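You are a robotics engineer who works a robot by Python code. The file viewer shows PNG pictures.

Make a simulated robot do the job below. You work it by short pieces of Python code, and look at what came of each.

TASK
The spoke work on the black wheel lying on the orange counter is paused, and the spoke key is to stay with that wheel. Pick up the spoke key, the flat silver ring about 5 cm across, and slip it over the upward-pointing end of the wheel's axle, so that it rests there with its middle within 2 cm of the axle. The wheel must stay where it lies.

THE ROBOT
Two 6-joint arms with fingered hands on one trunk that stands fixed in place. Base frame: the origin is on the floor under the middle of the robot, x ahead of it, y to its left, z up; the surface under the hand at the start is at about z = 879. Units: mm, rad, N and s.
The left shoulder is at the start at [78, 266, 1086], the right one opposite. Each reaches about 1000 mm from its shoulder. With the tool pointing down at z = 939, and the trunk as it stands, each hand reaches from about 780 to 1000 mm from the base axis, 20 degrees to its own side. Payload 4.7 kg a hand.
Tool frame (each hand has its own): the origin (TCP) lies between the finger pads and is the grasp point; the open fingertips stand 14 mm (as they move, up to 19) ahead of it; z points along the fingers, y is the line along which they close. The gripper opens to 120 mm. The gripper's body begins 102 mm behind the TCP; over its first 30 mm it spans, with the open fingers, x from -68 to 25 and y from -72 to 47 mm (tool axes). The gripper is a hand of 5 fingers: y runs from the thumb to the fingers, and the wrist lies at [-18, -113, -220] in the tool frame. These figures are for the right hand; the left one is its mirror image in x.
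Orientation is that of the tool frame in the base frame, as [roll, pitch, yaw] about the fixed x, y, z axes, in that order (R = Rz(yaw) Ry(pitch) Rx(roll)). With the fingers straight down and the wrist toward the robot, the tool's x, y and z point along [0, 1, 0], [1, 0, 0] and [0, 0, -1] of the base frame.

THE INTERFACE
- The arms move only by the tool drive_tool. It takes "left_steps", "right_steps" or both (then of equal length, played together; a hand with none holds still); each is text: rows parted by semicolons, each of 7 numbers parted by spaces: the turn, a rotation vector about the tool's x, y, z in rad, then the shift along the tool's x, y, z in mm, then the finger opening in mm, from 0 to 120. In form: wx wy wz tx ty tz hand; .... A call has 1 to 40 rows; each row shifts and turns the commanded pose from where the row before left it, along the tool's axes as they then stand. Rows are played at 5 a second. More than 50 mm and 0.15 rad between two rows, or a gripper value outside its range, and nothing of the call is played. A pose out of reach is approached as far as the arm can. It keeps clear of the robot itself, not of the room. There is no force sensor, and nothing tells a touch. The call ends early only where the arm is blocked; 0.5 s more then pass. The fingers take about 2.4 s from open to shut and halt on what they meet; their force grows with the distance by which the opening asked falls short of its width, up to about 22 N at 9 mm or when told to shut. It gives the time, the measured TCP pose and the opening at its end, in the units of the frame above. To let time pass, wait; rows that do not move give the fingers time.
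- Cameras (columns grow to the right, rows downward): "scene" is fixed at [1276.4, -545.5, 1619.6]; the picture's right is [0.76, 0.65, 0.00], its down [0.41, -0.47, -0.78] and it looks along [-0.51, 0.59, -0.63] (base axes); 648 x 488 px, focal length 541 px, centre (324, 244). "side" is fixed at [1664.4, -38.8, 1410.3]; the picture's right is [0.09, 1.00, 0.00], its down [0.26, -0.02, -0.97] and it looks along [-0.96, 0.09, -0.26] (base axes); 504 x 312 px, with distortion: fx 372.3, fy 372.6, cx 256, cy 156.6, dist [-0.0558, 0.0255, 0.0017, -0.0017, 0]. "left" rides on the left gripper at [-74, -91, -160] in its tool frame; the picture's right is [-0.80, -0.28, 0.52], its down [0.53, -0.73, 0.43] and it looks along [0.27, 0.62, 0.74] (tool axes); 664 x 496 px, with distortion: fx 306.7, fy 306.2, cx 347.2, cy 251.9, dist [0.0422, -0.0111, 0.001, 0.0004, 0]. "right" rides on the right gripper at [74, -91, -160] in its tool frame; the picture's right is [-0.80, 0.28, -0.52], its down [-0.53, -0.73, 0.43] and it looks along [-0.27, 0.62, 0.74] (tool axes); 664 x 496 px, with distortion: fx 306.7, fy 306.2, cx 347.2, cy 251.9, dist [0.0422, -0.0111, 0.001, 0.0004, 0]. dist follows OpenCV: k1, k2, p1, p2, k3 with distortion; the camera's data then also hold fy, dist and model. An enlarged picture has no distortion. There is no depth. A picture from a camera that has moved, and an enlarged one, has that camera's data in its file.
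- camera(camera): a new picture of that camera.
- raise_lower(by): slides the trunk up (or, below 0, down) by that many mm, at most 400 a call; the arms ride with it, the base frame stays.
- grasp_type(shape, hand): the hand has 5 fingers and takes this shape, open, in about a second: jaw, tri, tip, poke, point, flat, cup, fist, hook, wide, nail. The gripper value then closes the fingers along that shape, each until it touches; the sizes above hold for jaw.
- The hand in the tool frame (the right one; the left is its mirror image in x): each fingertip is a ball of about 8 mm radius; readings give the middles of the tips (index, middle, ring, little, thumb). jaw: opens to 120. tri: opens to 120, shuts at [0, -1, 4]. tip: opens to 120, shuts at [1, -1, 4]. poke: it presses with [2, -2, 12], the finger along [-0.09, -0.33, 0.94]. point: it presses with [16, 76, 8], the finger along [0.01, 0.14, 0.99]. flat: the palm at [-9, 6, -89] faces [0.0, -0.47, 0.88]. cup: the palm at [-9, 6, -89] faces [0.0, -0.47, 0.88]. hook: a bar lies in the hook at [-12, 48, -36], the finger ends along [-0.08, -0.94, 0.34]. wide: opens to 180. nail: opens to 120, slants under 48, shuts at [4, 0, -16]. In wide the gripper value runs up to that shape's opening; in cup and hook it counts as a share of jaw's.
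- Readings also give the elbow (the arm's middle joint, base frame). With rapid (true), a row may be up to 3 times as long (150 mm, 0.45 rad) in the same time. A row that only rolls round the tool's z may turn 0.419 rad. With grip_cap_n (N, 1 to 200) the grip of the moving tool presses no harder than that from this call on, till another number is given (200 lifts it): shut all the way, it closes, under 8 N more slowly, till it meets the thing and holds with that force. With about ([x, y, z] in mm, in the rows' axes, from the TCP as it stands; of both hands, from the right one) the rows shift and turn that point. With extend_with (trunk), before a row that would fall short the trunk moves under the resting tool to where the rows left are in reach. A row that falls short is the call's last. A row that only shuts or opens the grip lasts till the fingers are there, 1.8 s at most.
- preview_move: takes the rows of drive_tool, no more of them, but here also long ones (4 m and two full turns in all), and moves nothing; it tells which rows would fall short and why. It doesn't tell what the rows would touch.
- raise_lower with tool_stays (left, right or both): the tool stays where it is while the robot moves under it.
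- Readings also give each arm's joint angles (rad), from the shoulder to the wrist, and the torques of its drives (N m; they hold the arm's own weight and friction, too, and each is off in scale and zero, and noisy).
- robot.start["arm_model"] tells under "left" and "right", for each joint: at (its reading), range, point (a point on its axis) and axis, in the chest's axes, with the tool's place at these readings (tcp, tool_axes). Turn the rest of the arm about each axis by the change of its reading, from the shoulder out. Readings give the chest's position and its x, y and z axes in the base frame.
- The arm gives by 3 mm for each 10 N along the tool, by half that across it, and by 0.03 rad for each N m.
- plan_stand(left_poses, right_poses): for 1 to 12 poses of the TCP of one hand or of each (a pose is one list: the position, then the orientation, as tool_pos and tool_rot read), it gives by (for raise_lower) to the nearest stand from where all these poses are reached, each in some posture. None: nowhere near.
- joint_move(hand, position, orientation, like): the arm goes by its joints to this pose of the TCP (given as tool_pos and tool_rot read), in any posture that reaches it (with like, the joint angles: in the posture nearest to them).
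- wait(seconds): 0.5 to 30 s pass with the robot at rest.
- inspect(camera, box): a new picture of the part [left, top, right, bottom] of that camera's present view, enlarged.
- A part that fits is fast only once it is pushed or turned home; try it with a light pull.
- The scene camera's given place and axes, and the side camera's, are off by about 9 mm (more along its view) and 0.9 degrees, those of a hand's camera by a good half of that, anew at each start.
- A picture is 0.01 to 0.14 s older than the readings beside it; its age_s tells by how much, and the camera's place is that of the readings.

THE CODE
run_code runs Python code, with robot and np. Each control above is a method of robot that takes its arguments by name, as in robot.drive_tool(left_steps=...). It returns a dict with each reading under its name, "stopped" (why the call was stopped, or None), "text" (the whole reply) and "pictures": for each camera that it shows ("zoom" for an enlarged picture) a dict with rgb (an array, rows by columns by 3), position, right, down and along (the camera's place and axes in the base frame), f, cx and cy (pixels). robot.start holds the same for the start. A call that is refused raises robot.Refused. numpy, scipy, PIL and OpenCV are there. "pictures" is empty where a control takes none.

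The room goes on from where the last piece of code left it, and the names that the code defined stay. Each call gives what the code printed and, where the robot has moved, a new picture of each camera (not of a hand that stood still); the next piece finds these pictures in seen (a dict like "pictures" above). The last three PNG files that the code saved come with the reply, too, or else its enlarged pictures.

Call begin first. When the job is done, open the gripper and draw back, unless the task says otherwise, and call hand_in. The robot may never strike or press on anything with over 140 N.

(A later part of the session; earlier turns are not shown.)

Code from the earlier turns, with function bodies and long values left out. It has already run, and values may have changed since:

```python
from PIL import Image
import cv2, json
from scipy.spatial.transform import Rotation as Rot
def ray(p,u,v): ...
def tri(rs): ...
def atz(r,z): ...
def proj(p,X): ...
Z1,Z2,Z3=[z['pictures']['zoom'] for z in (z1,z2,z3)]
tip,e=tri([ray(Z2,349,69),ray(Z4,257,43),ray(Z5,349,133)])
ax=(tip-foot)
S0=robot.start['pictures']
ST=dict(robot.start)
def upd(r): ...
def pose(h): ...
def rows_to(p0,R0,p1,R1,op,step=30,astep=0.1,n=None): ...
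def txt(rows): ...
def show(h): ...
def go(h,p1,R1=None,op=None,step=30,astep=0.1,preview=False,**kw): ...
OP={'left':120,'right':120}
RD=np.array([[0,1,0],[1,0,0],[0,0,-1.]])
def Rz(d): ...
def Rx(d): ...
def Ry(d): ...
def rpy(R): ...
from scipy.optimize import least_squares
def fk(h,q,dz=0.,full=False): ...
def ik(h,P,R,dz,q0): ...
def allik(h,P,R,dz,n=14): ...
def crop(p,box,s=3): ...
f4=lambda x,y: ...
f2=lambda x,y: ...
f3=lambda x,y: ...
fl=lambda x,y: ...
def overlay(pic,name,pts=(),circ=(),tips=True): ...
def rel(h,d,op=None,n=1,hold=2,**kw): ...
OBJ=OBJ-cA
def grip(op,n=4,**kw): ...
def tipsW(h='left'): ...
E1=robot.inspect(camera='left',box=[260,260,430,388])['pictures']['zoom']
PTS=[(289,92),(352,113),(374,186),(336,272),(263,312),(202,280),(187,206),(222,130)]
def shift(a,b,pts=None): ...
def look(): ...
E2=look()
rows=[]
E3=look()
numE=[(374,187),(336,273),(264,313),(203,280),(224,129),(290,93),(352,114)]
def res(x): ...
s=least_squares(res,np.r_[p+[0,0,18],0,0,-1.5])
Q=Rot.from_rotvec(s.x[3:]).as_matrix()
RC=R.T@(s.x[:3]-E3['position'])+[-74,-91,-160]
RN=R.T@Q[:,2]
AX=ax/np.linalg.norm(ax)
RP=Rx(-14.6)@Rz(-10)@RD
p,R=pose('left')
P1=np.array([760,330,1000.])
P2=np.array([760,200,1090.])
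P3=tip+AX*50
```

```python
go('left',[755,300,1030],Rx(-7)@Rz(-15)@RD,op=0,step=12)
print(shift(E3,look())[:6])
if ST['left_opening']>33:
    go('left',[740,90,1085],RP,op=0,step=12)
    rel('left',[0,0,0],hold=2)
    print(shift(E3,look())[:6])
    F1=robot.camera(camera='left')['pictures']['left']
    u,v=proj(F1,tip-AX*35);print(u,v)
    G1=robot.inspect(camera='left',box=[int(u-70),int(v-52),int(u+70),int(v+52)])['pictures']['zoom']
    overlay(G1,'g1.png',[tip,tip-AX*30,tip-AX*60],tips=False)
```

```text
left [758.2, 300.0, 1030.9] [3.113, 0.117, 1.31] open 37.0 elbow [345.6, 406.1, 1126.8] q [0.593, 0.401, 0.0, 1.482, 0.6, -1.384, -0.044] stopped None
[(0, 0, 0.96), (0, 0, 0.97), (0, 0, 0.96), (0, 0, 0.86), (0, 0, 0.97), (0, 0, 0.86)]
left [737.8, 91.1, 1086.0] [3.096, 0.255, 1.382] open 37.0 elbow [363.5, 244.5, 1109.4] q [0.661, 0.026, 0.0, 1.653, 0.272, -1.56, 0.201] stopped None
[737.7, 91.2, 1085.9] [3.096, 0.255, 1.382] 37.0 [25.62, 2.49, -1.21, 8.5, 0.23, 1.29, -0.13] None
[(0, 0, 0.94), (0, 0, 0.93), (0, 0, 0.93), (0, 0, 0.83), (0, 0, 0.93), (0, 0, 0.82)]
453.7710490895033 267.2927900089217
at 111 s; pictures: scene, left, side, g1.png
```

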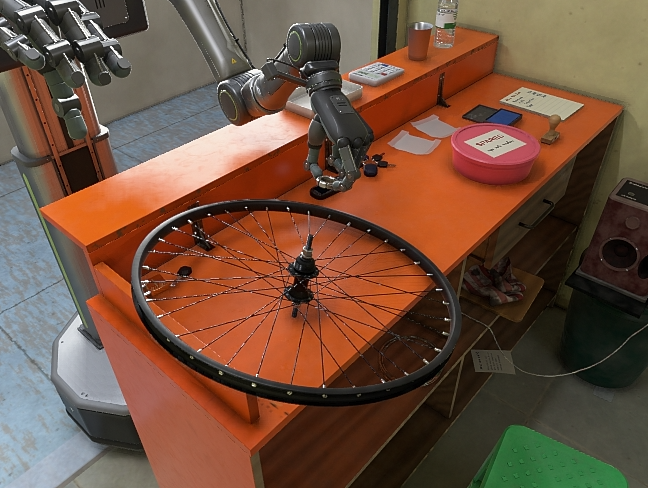

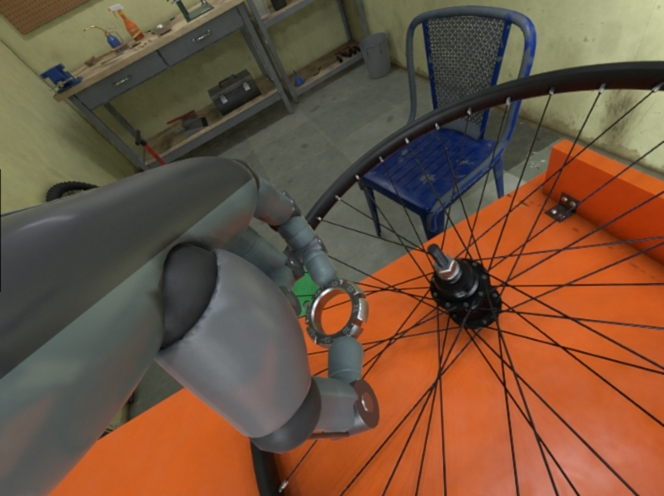

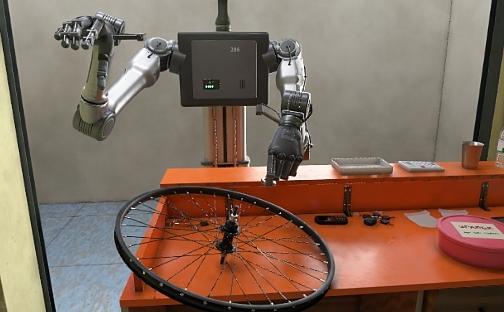

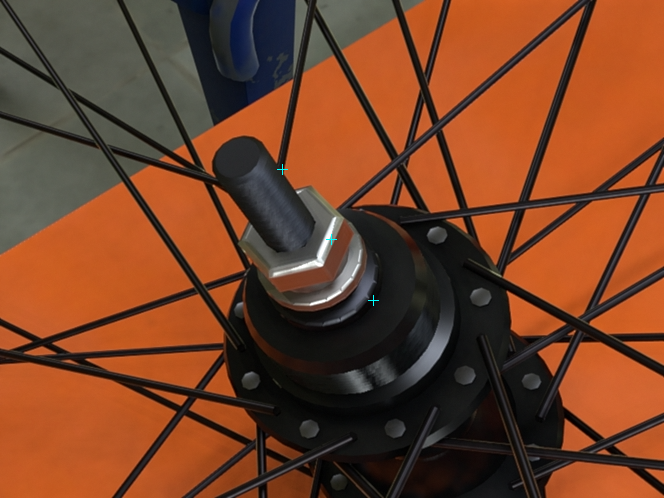

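```python
go('left',[775,15,1080],RP,op=0,step=10)
rel('left',[0,0,0],hold=2)
print(shift(E3,look())[:6])
G2=robot.inspect(camera='left',box=[290,260,450,380])['pictures']['zoom']
G2s=robot.inspect(camera='scene',box=[255,185,363,266])['pictures']['zoom']
G2d=robot.inspect(camera='side',box=[195,170,291,230])['pictures']['zoom']
```

```text
left [775.1, 14.8, 1081.0] [3.099, 0.256, 1.39] open 37.0 elbow [383.6, 185.8, 1134.4] q [0.766, -0.091, 0.0, 1.436, 0.15, -1.44, 0.22] stopped None
[775.0, 14.6, 1080.9] [3.096, 0.255, 1.389] 37.0 [26.39, 0.2, -0.74, 9.44, 0.22, 1.31, -0.21] None
[(0, 0, 0.94), (0, 1, 0.92), (0, 1, 0.93), (0, 0, 0.79), (-1, 0, 0.91), (-1, 0, 0.67)]
at 114 s; pictures: scene, left, side, 176_zoom.png, 177_zoom.png, 178_zoom.png
```

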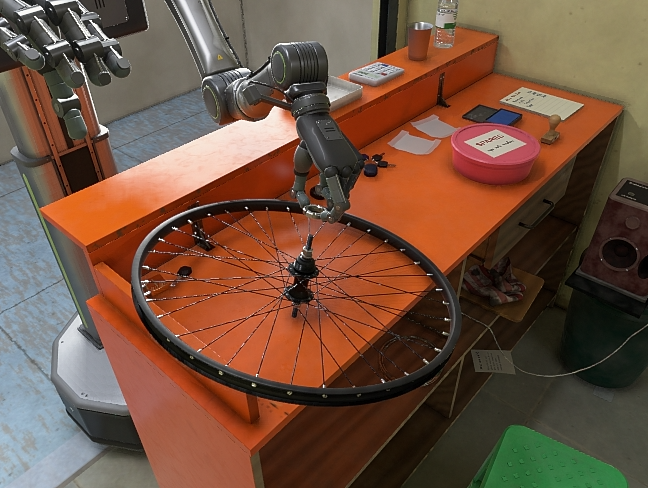

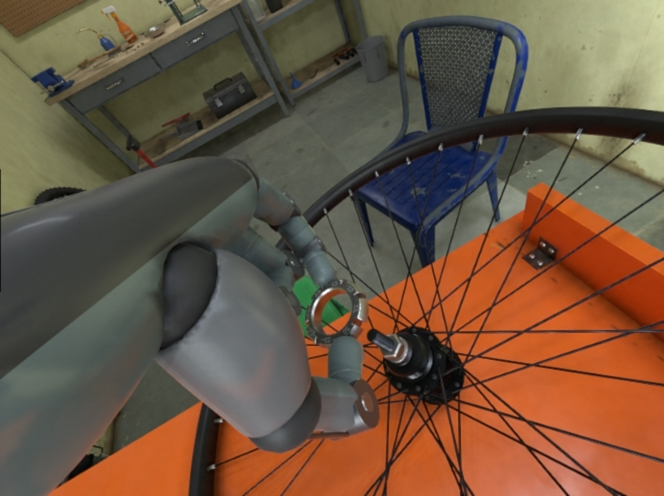

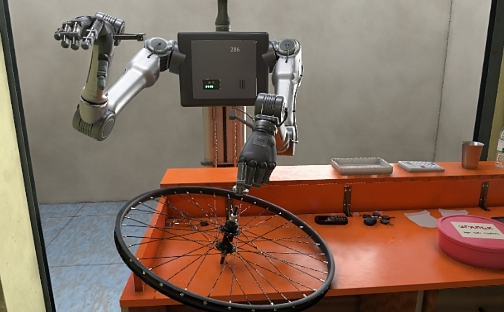

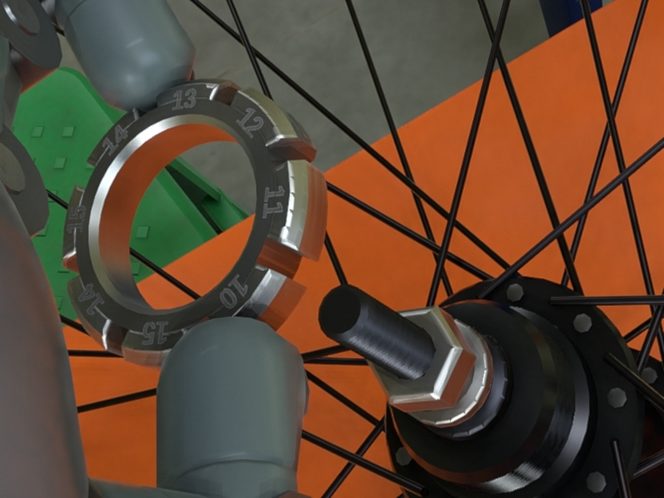

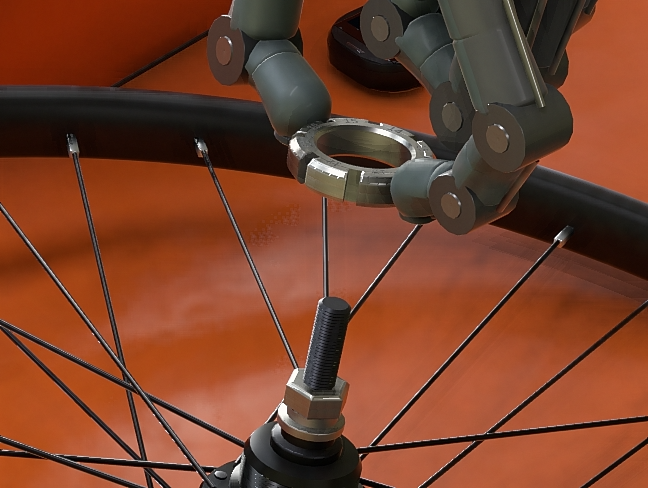

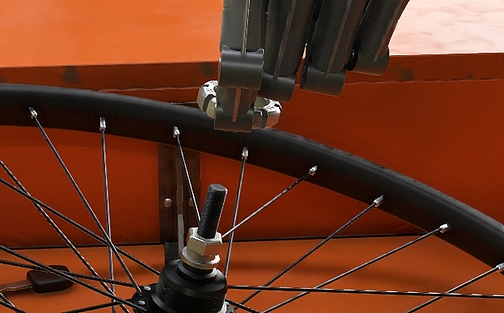

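```python
p,R=pose('left')
t1,e=tri([ray(G1,238,157),ray(G2,339,310)]);print('tip hand-hand',t1,e)
n1,e=tri([ray(G1,293,234),ray(G2,415,357)]);print('nut top',n1,e,(t1-n1)/np.linalg.norm(t1-n1),np.linalg.norm(t1-n1))
rc=p+R@RC;print('ring',rc,'tip rel ring (tool axes)',R.T@(t1-rc))
ts,e=tri([ray(G2,339,310),ray(G2s,334,304)]);rs,e2=tri([ray(G2,173,214),ray(G2s,364,146)]);print('hand+scene',R.T@(ts-rs),e,e2,rs-rc)
td,e=tri([ray(G2,339,310),ray(G2d,218,187)]);rd,e2=tri([ray(G2,173,214),ray(G2d,240,97)]);print('hand+side',R.T@(td-rd),e,e2)
print('axle dir in tool',R.T@AX)
# curled middle finger joints
for nm,a,b in (('PIP',(18,12),(451,116)),('DIP',(0,175),(381,29))):
    X,e=tri([ray(G2,*a),ray(G2s,*b)]);print(nm,R.T@(X-rs),e)
```

```text
tip hand-hand [ 767.86    7.95 1055.27] [0.2, 0.2]
nut top [ 765.48    1.38 1028.77] [0.3, 0.3] [0.09 0.24 0.97] 27.405502888702944
ring [ 771.59   19.36 1099.  ] tip rel ring (tool axes) [-0.48 -3.67 45.2 ]
hand+scene [ 1.12 -1.92 52.35] [2.6, 2.6] [2.8, 2.8] [ 3.49 -1.06 -8.16]
hand+side [ 0.38 -3.43 50.05] [7.5, 7.5] [8.2, 8.2]
axle dir in tool [ 0.    0.02 -1.  ]
PIP [  3.03  29.17 -22.59] [3.5, 3.5]
DIP [  2.91  -4.19 -34.72] [3.6, 3.6]
at 114 s; pictures: none, as the robot has not moved
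```

```python
def relT(d,n=1,hold=3,w=(0,0,0),op=None):
    if op is None: op=OP['left']
    rows=[list(np.array(w,float)/n)+list(np.array(d,float)/n)+[op]]*n+[[0]*6+[op]]*hold
    r=upd(robot.drive_tool(left_steps=txt(rows)));OP['left']=op
    print(ST['left_tool_pos'],ST['left_tool_rot'],ST['left_opening'],ST['left_joint torques'],ST['stopped'])
def views():
    a=robot.inspect(camera='left',box=[270,255,430,375])['pictures']['zoom']
    b=robot.inspect(camera='scene',box=[255,200,363,281])['pictures']['zoom']
    c=robot.inspect(camera='side',box=[191,182,275,234])['pictures']['zoom']
    return a,b,c
relT([0.7,-3,30],n=5)
print(shift(E3,look())[:6])
V1=views()
```

```text
[772.5, 8.0, 1051.8] [3.096, 0.255, 1.389] 37.0 [25.81, -0.93, -0.87, 9.57, 0.29, 1.29, -0.17] None
[(0, 0, 0.93), (0, 1, 0.92), (0, 1, 0.93), (0, 0, 0.81), (-1, 0, 0.92), (-1, 0, 0.78)]
at 116 s; pictures: scene, left, side, 182_zoom.png, 183_zoom.png, 184_zoom.png
```

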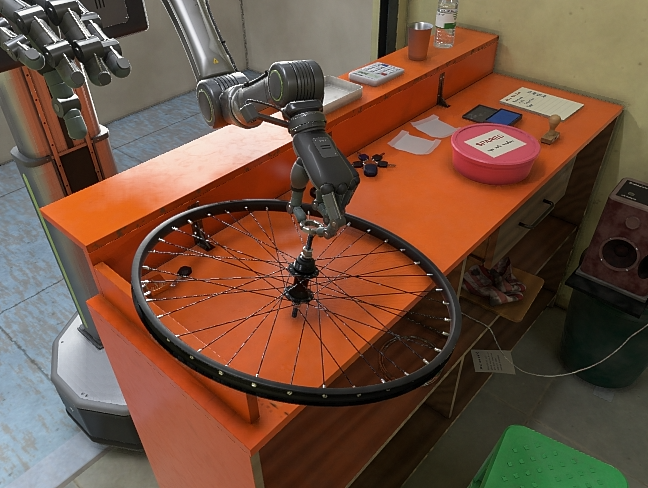

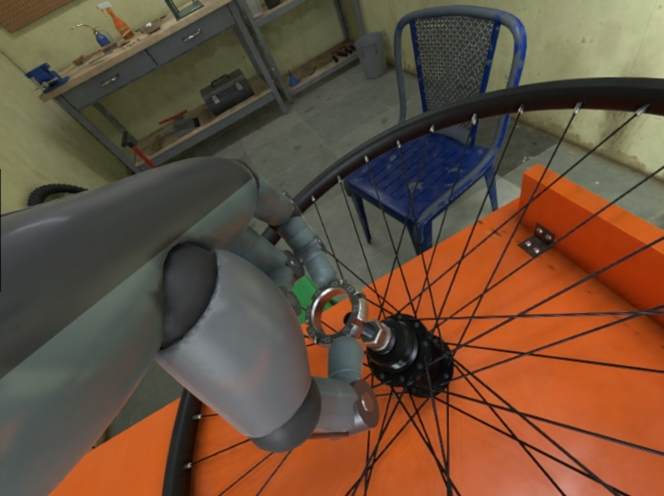

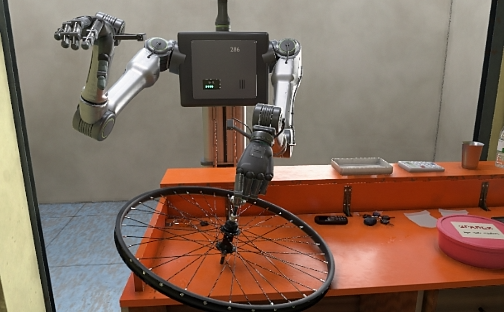

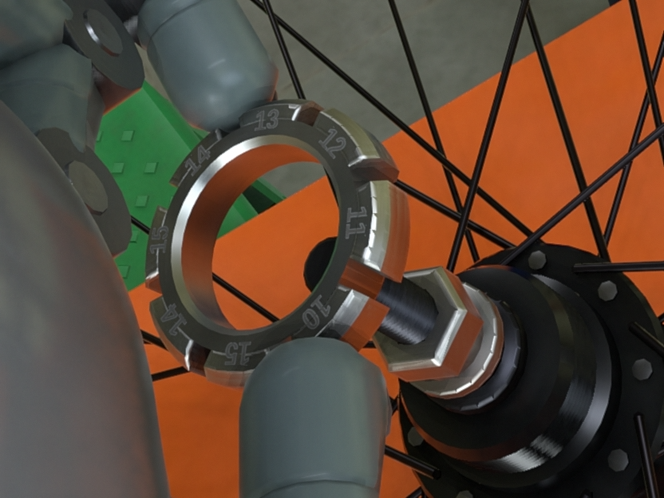

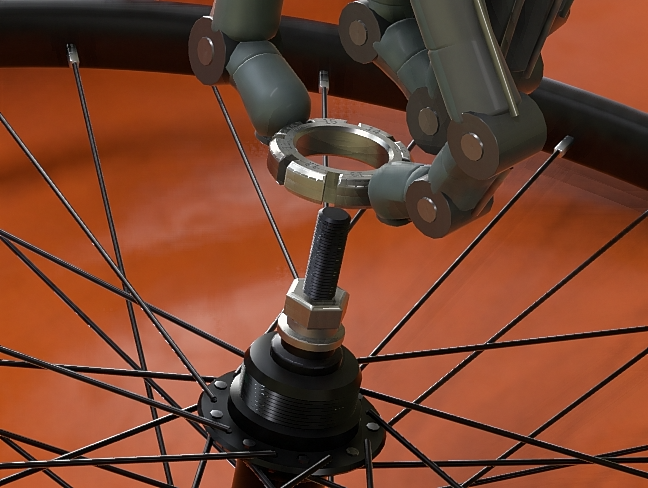

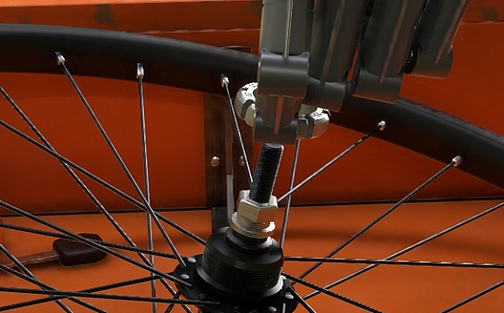

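```python
p,R=pose('left')
a,b,c=V1
rs,_=tri([ray(a,256,235),ray(b,341,147)]);ts,_=tri([ray(a,327,265),ray(b,335,215)]);ns,_=tri([ray(a,416,319),ray(b,319,293)])
print('tip',R.T@(ts-rs),'nut',R.T@(ns-rs))
rd,_=tri([ray(a,256,235),ray(c,284,104)]);td,_=tri([ray(a,327,265),ray(c,273,145)]);print('side tip',R.T@(td-rd))
d=R.T@(ts-rs)
if np.linalg.norm(d[:2])<5:
    relT([d[0]+1,d[1],0],n=1,hold=1)
    relT([0,0,d[2]+8],n=7)
    print(shift(E3,look())[:6])
    V2=views()
```

```text
tip [ 0.62  1.85 21.65] nut [ 1.04 -0.32 49.5 ]
side tip [-0.27  0.46 19.52]
[775.8, 9.8, 1050.3] [3.098, 0.258, 1.39] 37.0 [26.35, -0.11, -0.75, 9.6, 0.41, 1.33, -0.19] None
[774.5, 3.8, 1023.3] [3.098, 0.258, 1.39] 37.0 [25.8, -1.22, -0.73, 10.06, 0.24, 1.37, -0.16] None
[(0, 0, 0.93), (0, 1, 0.93), (0, 1, 0.94), (0, 0, 0.75), (-1, 0, 0.92), (-1, 0, 0.84)]
at 119 s; pictures: scene, left, side, 189_zoom.png, 190_zoom.png, 191_zoom.png
```

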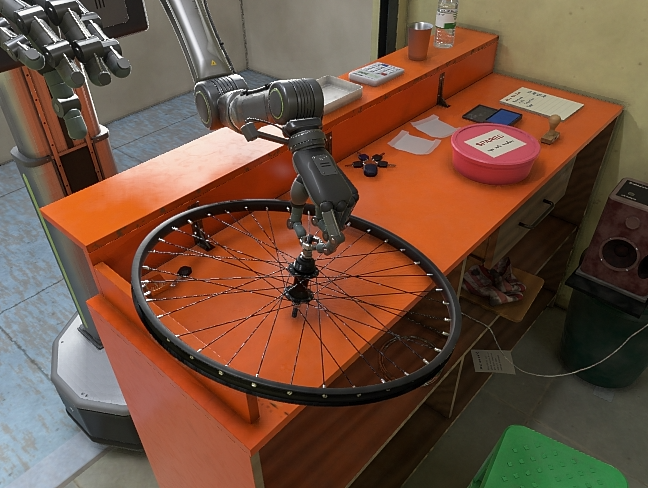

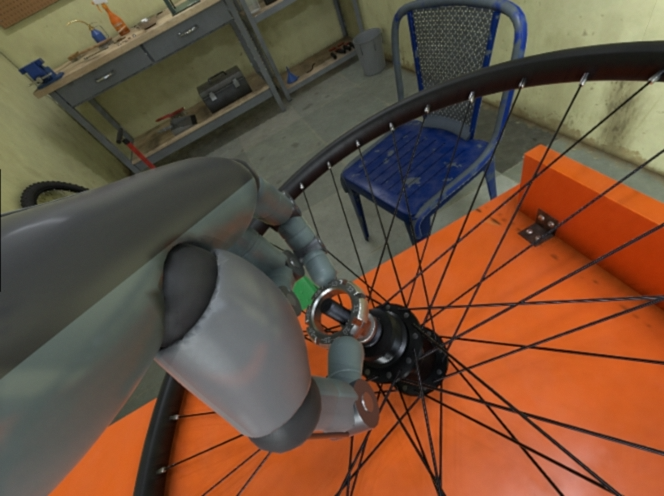

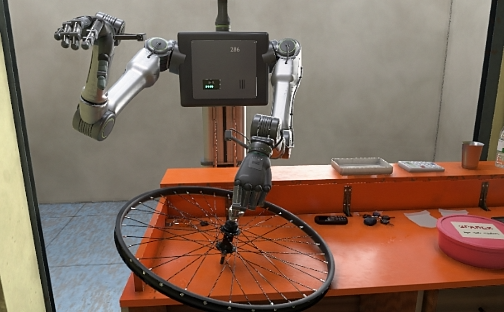

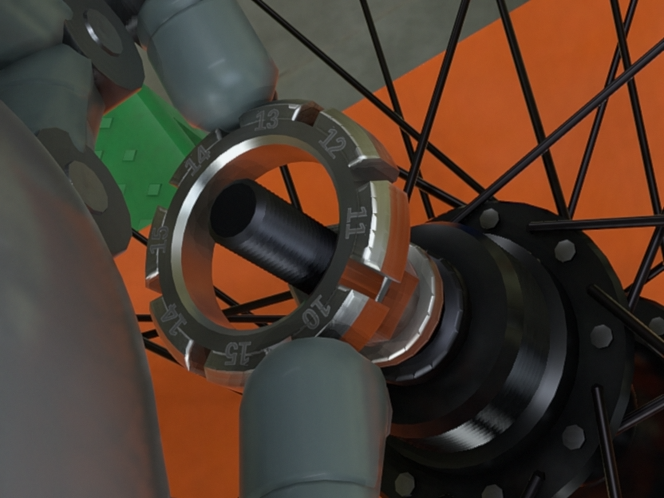

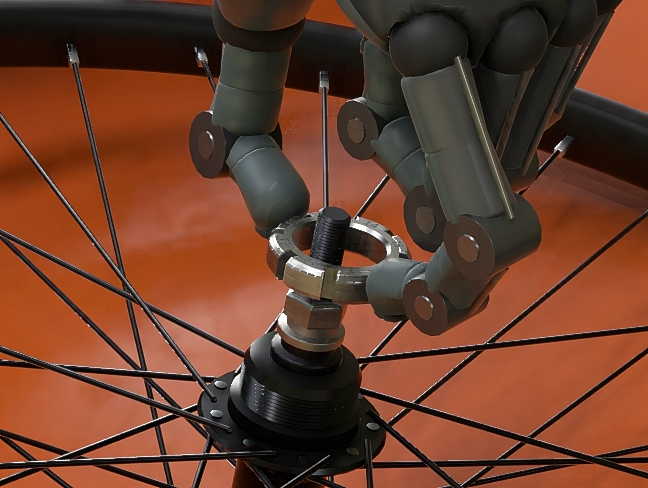

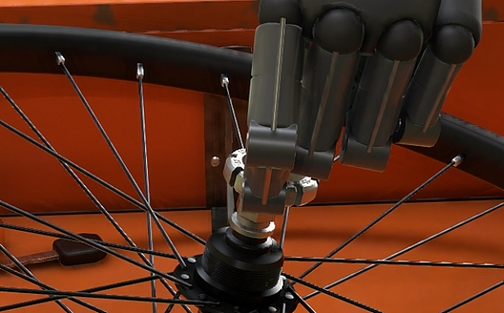

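```python
p,R=pose('left')
a,b,c=V2
rs,_=tri([ray(a,256,235),ray(b,339,243)]);ts,_=tri([ray(a,233,210),ray(b,335,215)])
d=R.T@(ts-rs);print('tip',d)
axT=R.T@((tri([ray(V1[0],416,319),ray(V1[1],319,293)])[0]-tri([ray(V1[0],327,265),ray(V1[1],335,215)])[0]));print('tip->nut',axT)
nut=d+axT;print('nut top rel ring top',nut)
for nm,u,v in (('PIP',(100,33),(427,217)),('DIP',(84,185),(357,130))):
    X,e=tri([ray(a,*u),ray(b,*v)]);print(nm,R.T@(X-rs))
relT([nut[0]+0.7,nut[1],0],n=1,hold=1)
relT([0,0,nut[2]-11],n=4)
print(shift(E3,look())[:6])
V3=views()
```

```text
tip [-2.82 -0.68 -9.66]
tip->nut [ 0.5  -2.12 27.85]
nut top rel ring top [-2.32 -2.79 18.19]
PIP [  3.47  29.58 -23.25]
DIP [  2.14  -3.32 -35.78]
[772.6, 2.0, 1023.3] [3.097, 0.258, 1.391] 37.0 [25.5, -1.89, -1.09, 10.1, 0.2, 1.23, -0.22] None
[771.9, -0.7, 1016.8] [3.098, 0.256, 1.392] 37.0 [25.36, -1.71, -0.8, 9.91, 0.37, 1.33, -0.16] None
[(0, 0, 0.93), (0, 1, 0.93), (0, 1, 0.95), (0, 0, 0.78), (-1, 0, 0.92), (-1, 0, 0.89)]
at 121 s; pictures: scene, left, side, 196_zoom.png, 197_zoom.png, 198_zoom.png
```

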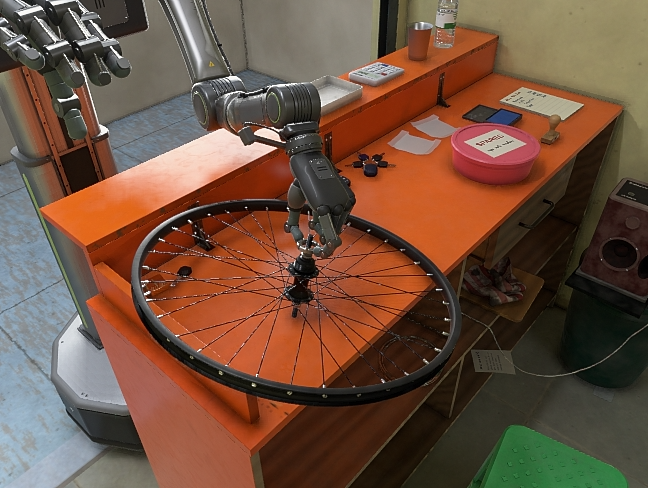

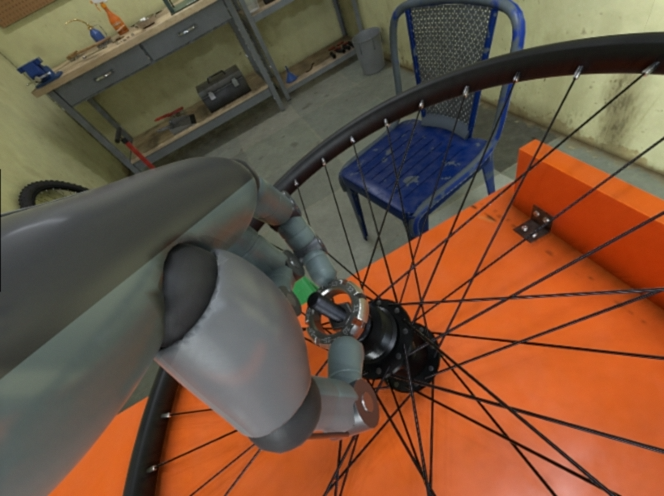

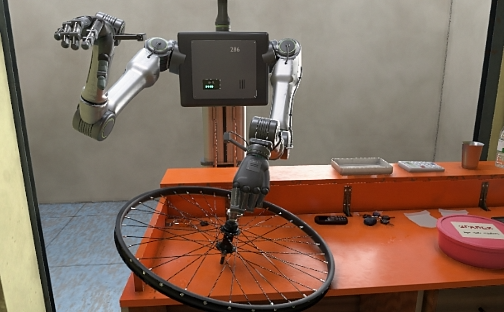

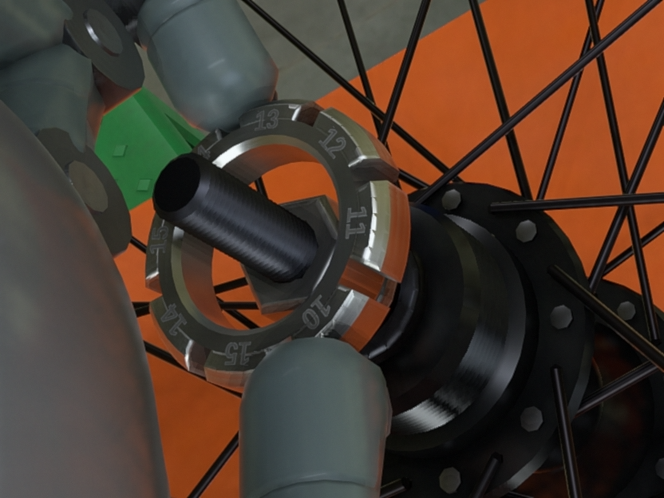

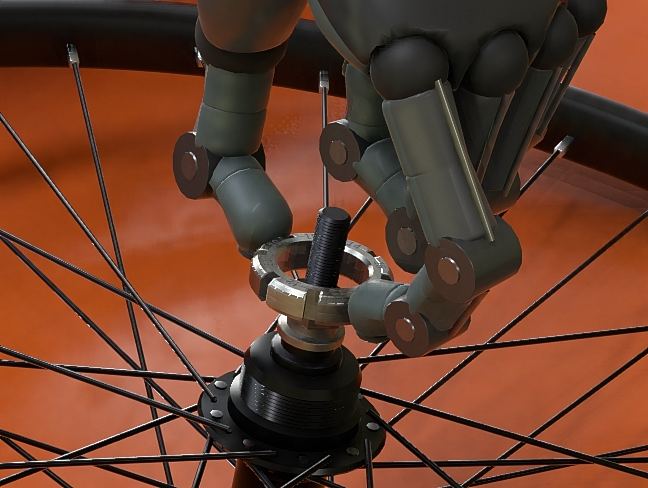

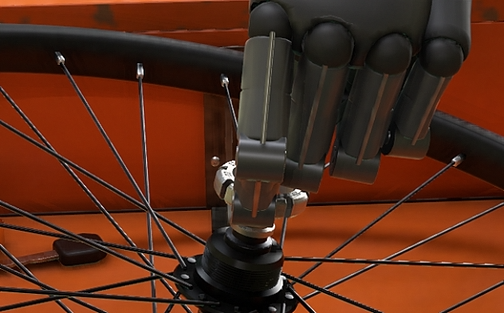

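```python
p,R=pose('left')
a,b,c=V3
rs,_=tri([ray(a,256,235),ray(b,321,263)]);ts,_=tri([ray(a,176,183),ray(b,335,215)]);ns,_=tri([ray(a,296,255),ray(b,319,293)])
d=R.T@(ts-rs);nut=R.T@(ns-rs);print('tip',d,'nut',nut)
relT([np.clip(nut[0]+1.3,-2,2),np.clip(nut[1],-2,2),0],n=1,hold=1)
relT([0,0,np.clip(nut[2]-6.5,0,6)],n=3)
print(shift(E3,look())[:6])
V4=views()
```

```text
tip [ -0.02   2.55 -17.72] nut [ 0.51  0.22 10.56]
[773.5, 0.9, 1015.9] [3.098, 0.256, 1.392] 37.0 [25.32, -0.71, -1.0, 9.66, 0.28, 1.5, -0.22] None
[772.7, -0.8, 1011.8] [3.097, 0.256, 1.39] 37.0 [26.36, -2.14, -1.47, 9.72, 0.22, 1.38, -0.14] None
[(0, 0, 0.92), (0, 1, 0.93), (0, 1, 0.96), (0, 0, 0.9), (-1, 0, 0.92), (-1, 0, 0.89)]
at 123 s; pictures: scene, left, side, 203_zoom.png, 204_zoom.png, 205_zoom.png
```

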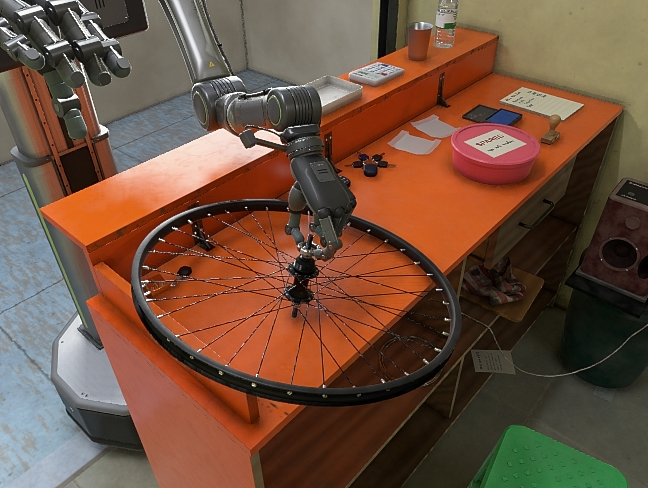

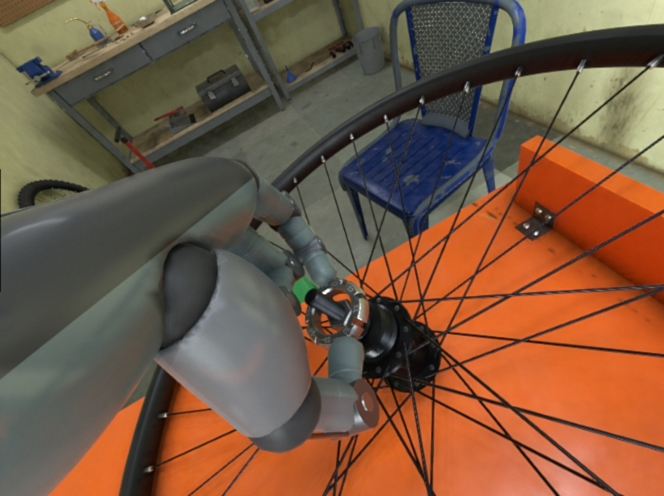

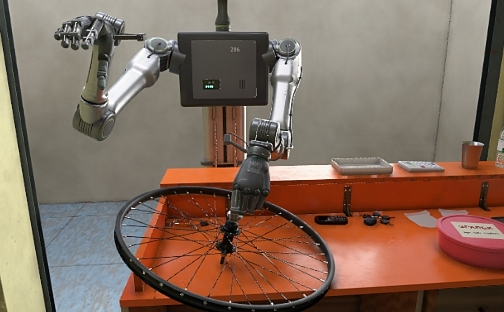

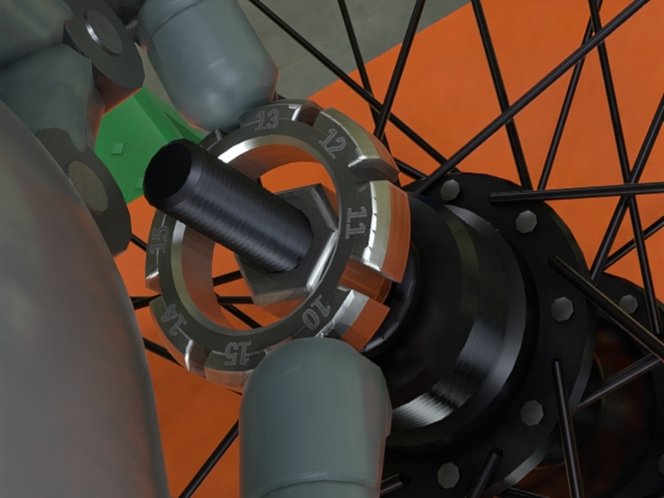

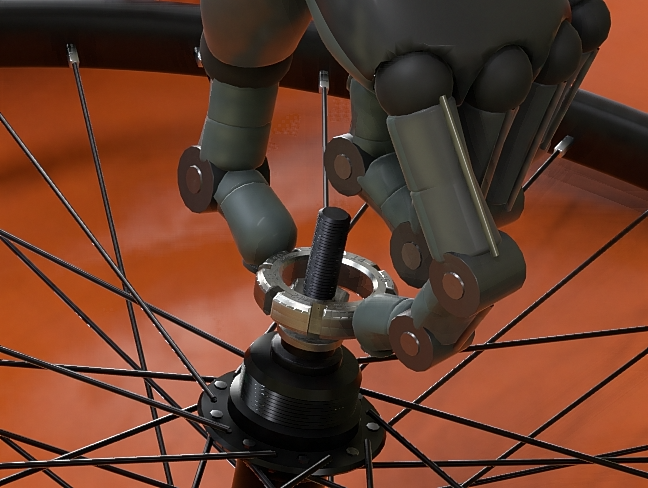

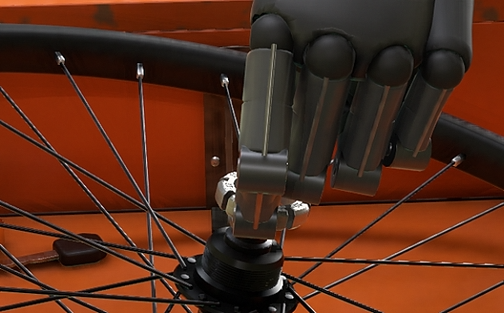

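```python
r=upd(robot.drive_tool(left_steps='0 -0.035 0 0 0 0.5 0; 0 -0.035 0 0 0 0.5 0; 0 0 0 0 0 0 0; 0 0 0 0 0 0 0',about=[float(x) for x in RC]));show('left')
print(shift(E3,look())[:6])
r=upd(robot.drive_tool(left_steps='0 0 0 0.5 0 0 42; 0 0 0 1 0 0 46; 0 0 0 1.5 0 0 50; 0 0 0 1.5 0 0 50; 0 0 0 0 0 0 50; 0 0 0 0 0 0 50; 0 0 0 0 0 0 50'));OP['left']=50
show('left');print(ST['left_fingertips'],ST['left_joint torques'])
V5=views()
```

```text
left [771.1, -1.7, 1011.6] [3.095, 0.322, 1.392] open 37.0 elbow [356.7, 183.5, 1114.5] q [0.689, -0.117, 0.0, 1.33, 0.182, -1.251, 0.195] stopped None
[(0, 0, 0.89), (0, 1, 0.93), (0, 1, 0.97), (0, 1, 0.87), (-1, 0, 0.93), (-1, 0, 0.89)]
left [772.5, 2.6, 1009.1] [3.092, 0.321, 1.39] open 50.1 elbow [358.0, 184.4, 1111.0] q [0.688, -0.108, 0.0, 1.326, 0.19, -1.248, 0.19] stopped None
[[-0.2, 33.1, -13.3], [10.3, -3.9, -55.6], [28.9, -8.3, -66.9], [42.3, -10.8, -73.8], [-0.4, -33.3, -15.2]] [25.29, -0.47, -1.03, 9.46, 0.43, 1.33, -0.19]
at 126 s; pictures: scene, left, side, 210_zoom.png, 211_zoom.png, 212_zoom.png
```

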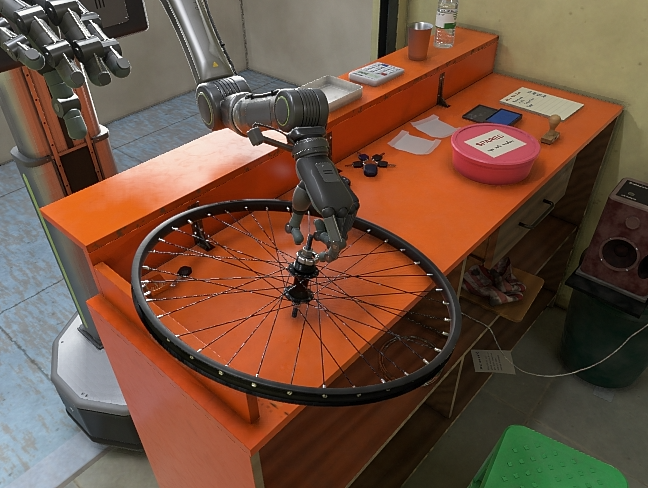

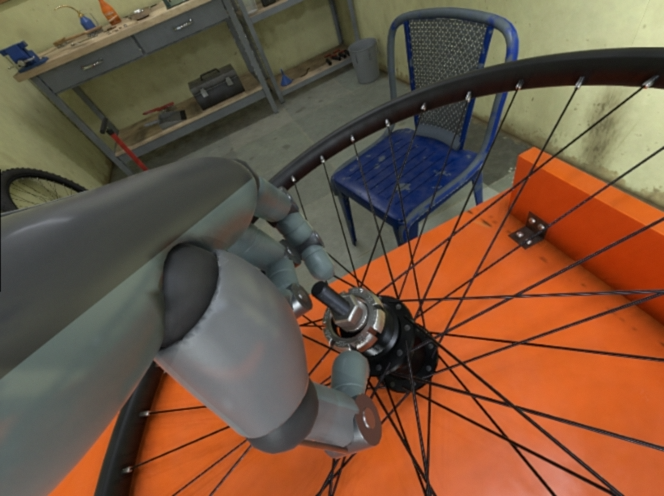

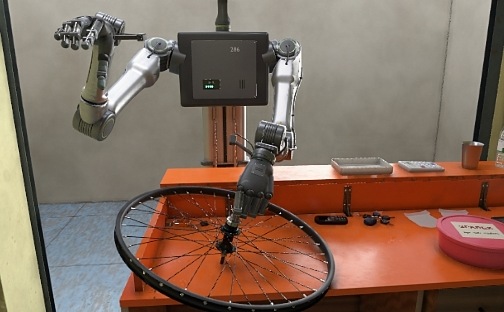

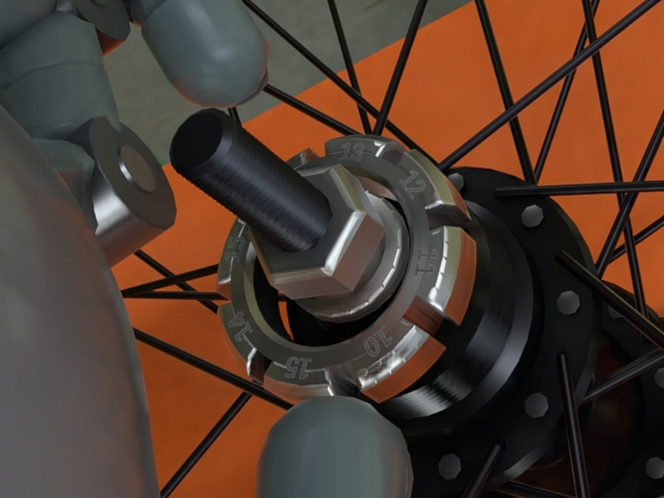

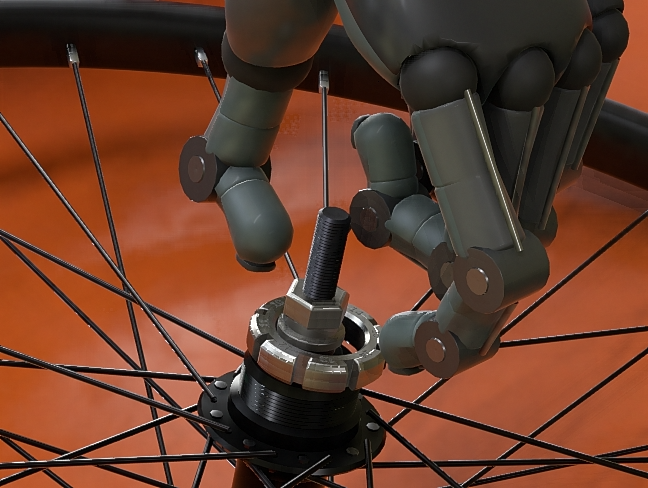

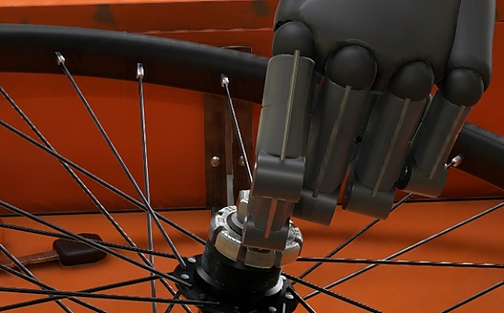

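```python
relT([5,0,-70],n=7,hold=0)
go('left',[720,200,1200],Rz(-10)@RD,op=120,step=25)
r=upd(robot.wait(seconds=5));show('left');print(ST['left_opening'])
Fz=robot.inspect(camera='scene',box=[240,220,370,330])['pictures']['zoom']
Fd=robot.inspect(camera='side',box=[180,195,290,275])['pictures']['zoom']
Fs=robot.camera(camera='scene')['pictures']['scene']
Fl=robot.camera(camera='left')['pictures']['left']
u,v=proj(Fl,t1-AX*35)
Fh=robot.inspect(camera='left',box=[int(u-55),int(v-41),int(u+55),int(v+41)])['pictures']['zoom']
dif=cv2.absdiff(cv2.GaussianBlur(Fs['rgb'],(3,3),0),cv2.GaussianBlur(S0['scene']['rgb'],(3,3),0))
Image.fromarray(np.hstack([Z2['rgb'],Fz['rgb']])).save('cmp.png')
Image.fromarray(np.clip(dif.astype(int)*3,0,255).astype(np.uint8)).save('dif.png')
Image.fromarray(np.hstack([Fh['rgb'][:488],cv2.resize(Fd['rgb'],(786,488))])).save('fin.png')
```

```text
[773.6, 27.7, 1073.3] [3.093, 0.325, 1.39] 50.1 [26.82, 1.4, -0.67, 9.73, 0.39, 1.29, -0.22] None
left [721.6, 201.3, 1200.8] [3.139, 0.001, 1.403] open 111.9 elbow [417.4, 317.3, 1165.8] q [0.813, 0.23, 0.0, 1.819, 0.29, -1.927, 0.168] stopped None
left [721.7, 201.0, 1200.7] [-3.14, -0.001, 1.4] open 111.9 elbow [417.4, 317.3, 1165.8] q [0.815, 0.23, 0.0, 1.817, 0.29, -1.929, 0.166] stopped None
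111.9
at 138 s; pictures: scene, left, side, cmp.png, dif.png, fin.png
```

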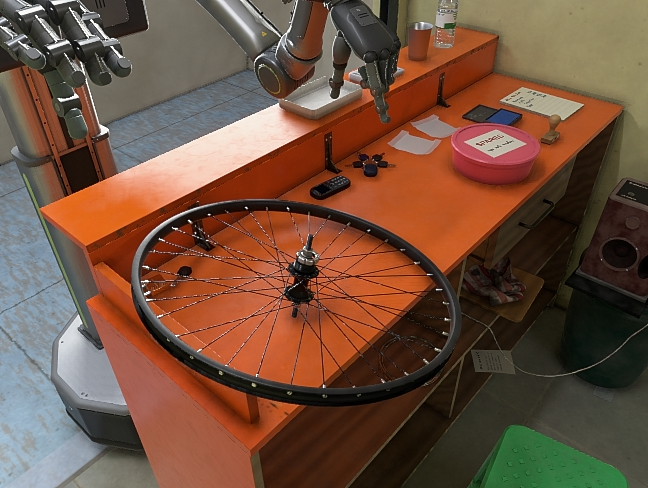

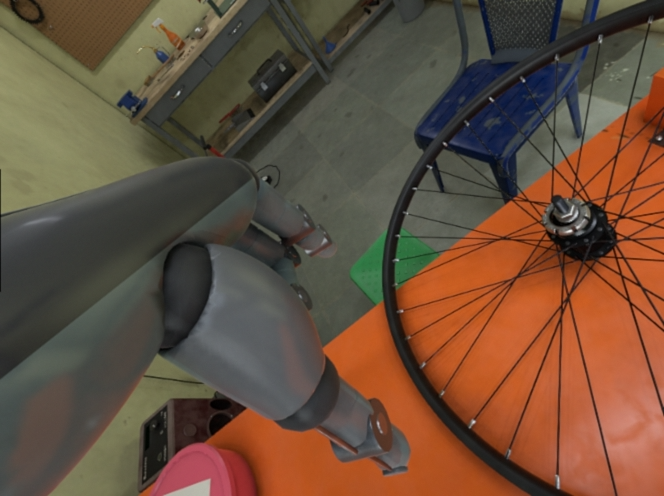

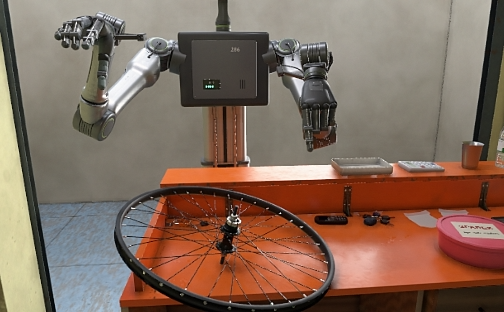

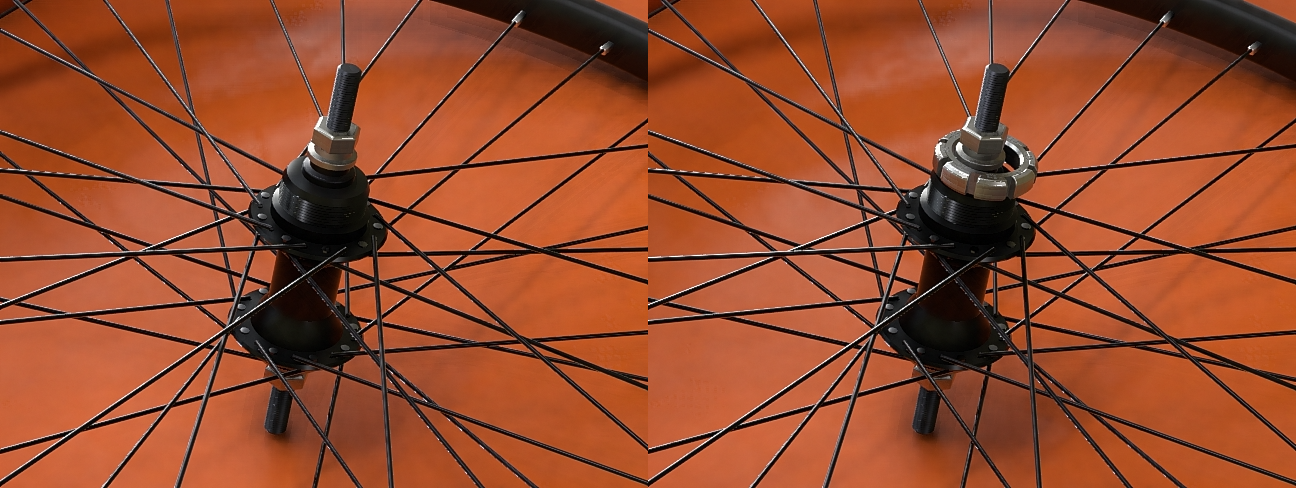

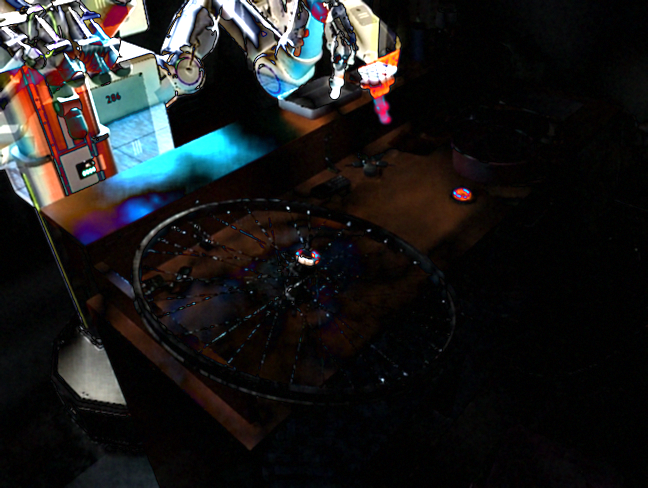

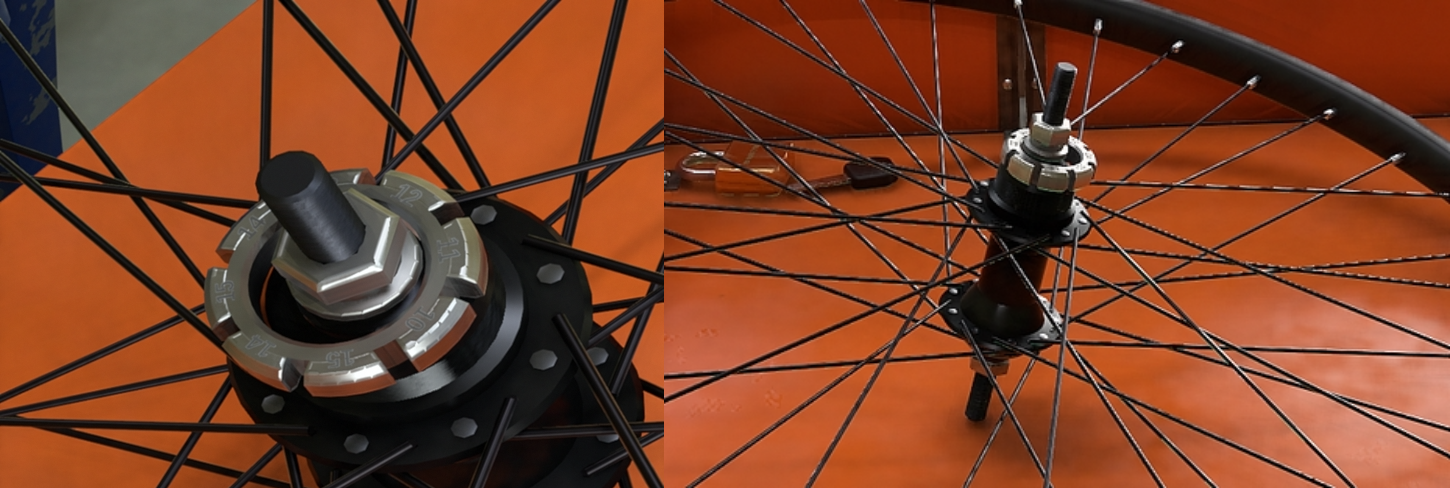

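Request:
hand_in()

```text
Handed in.
```

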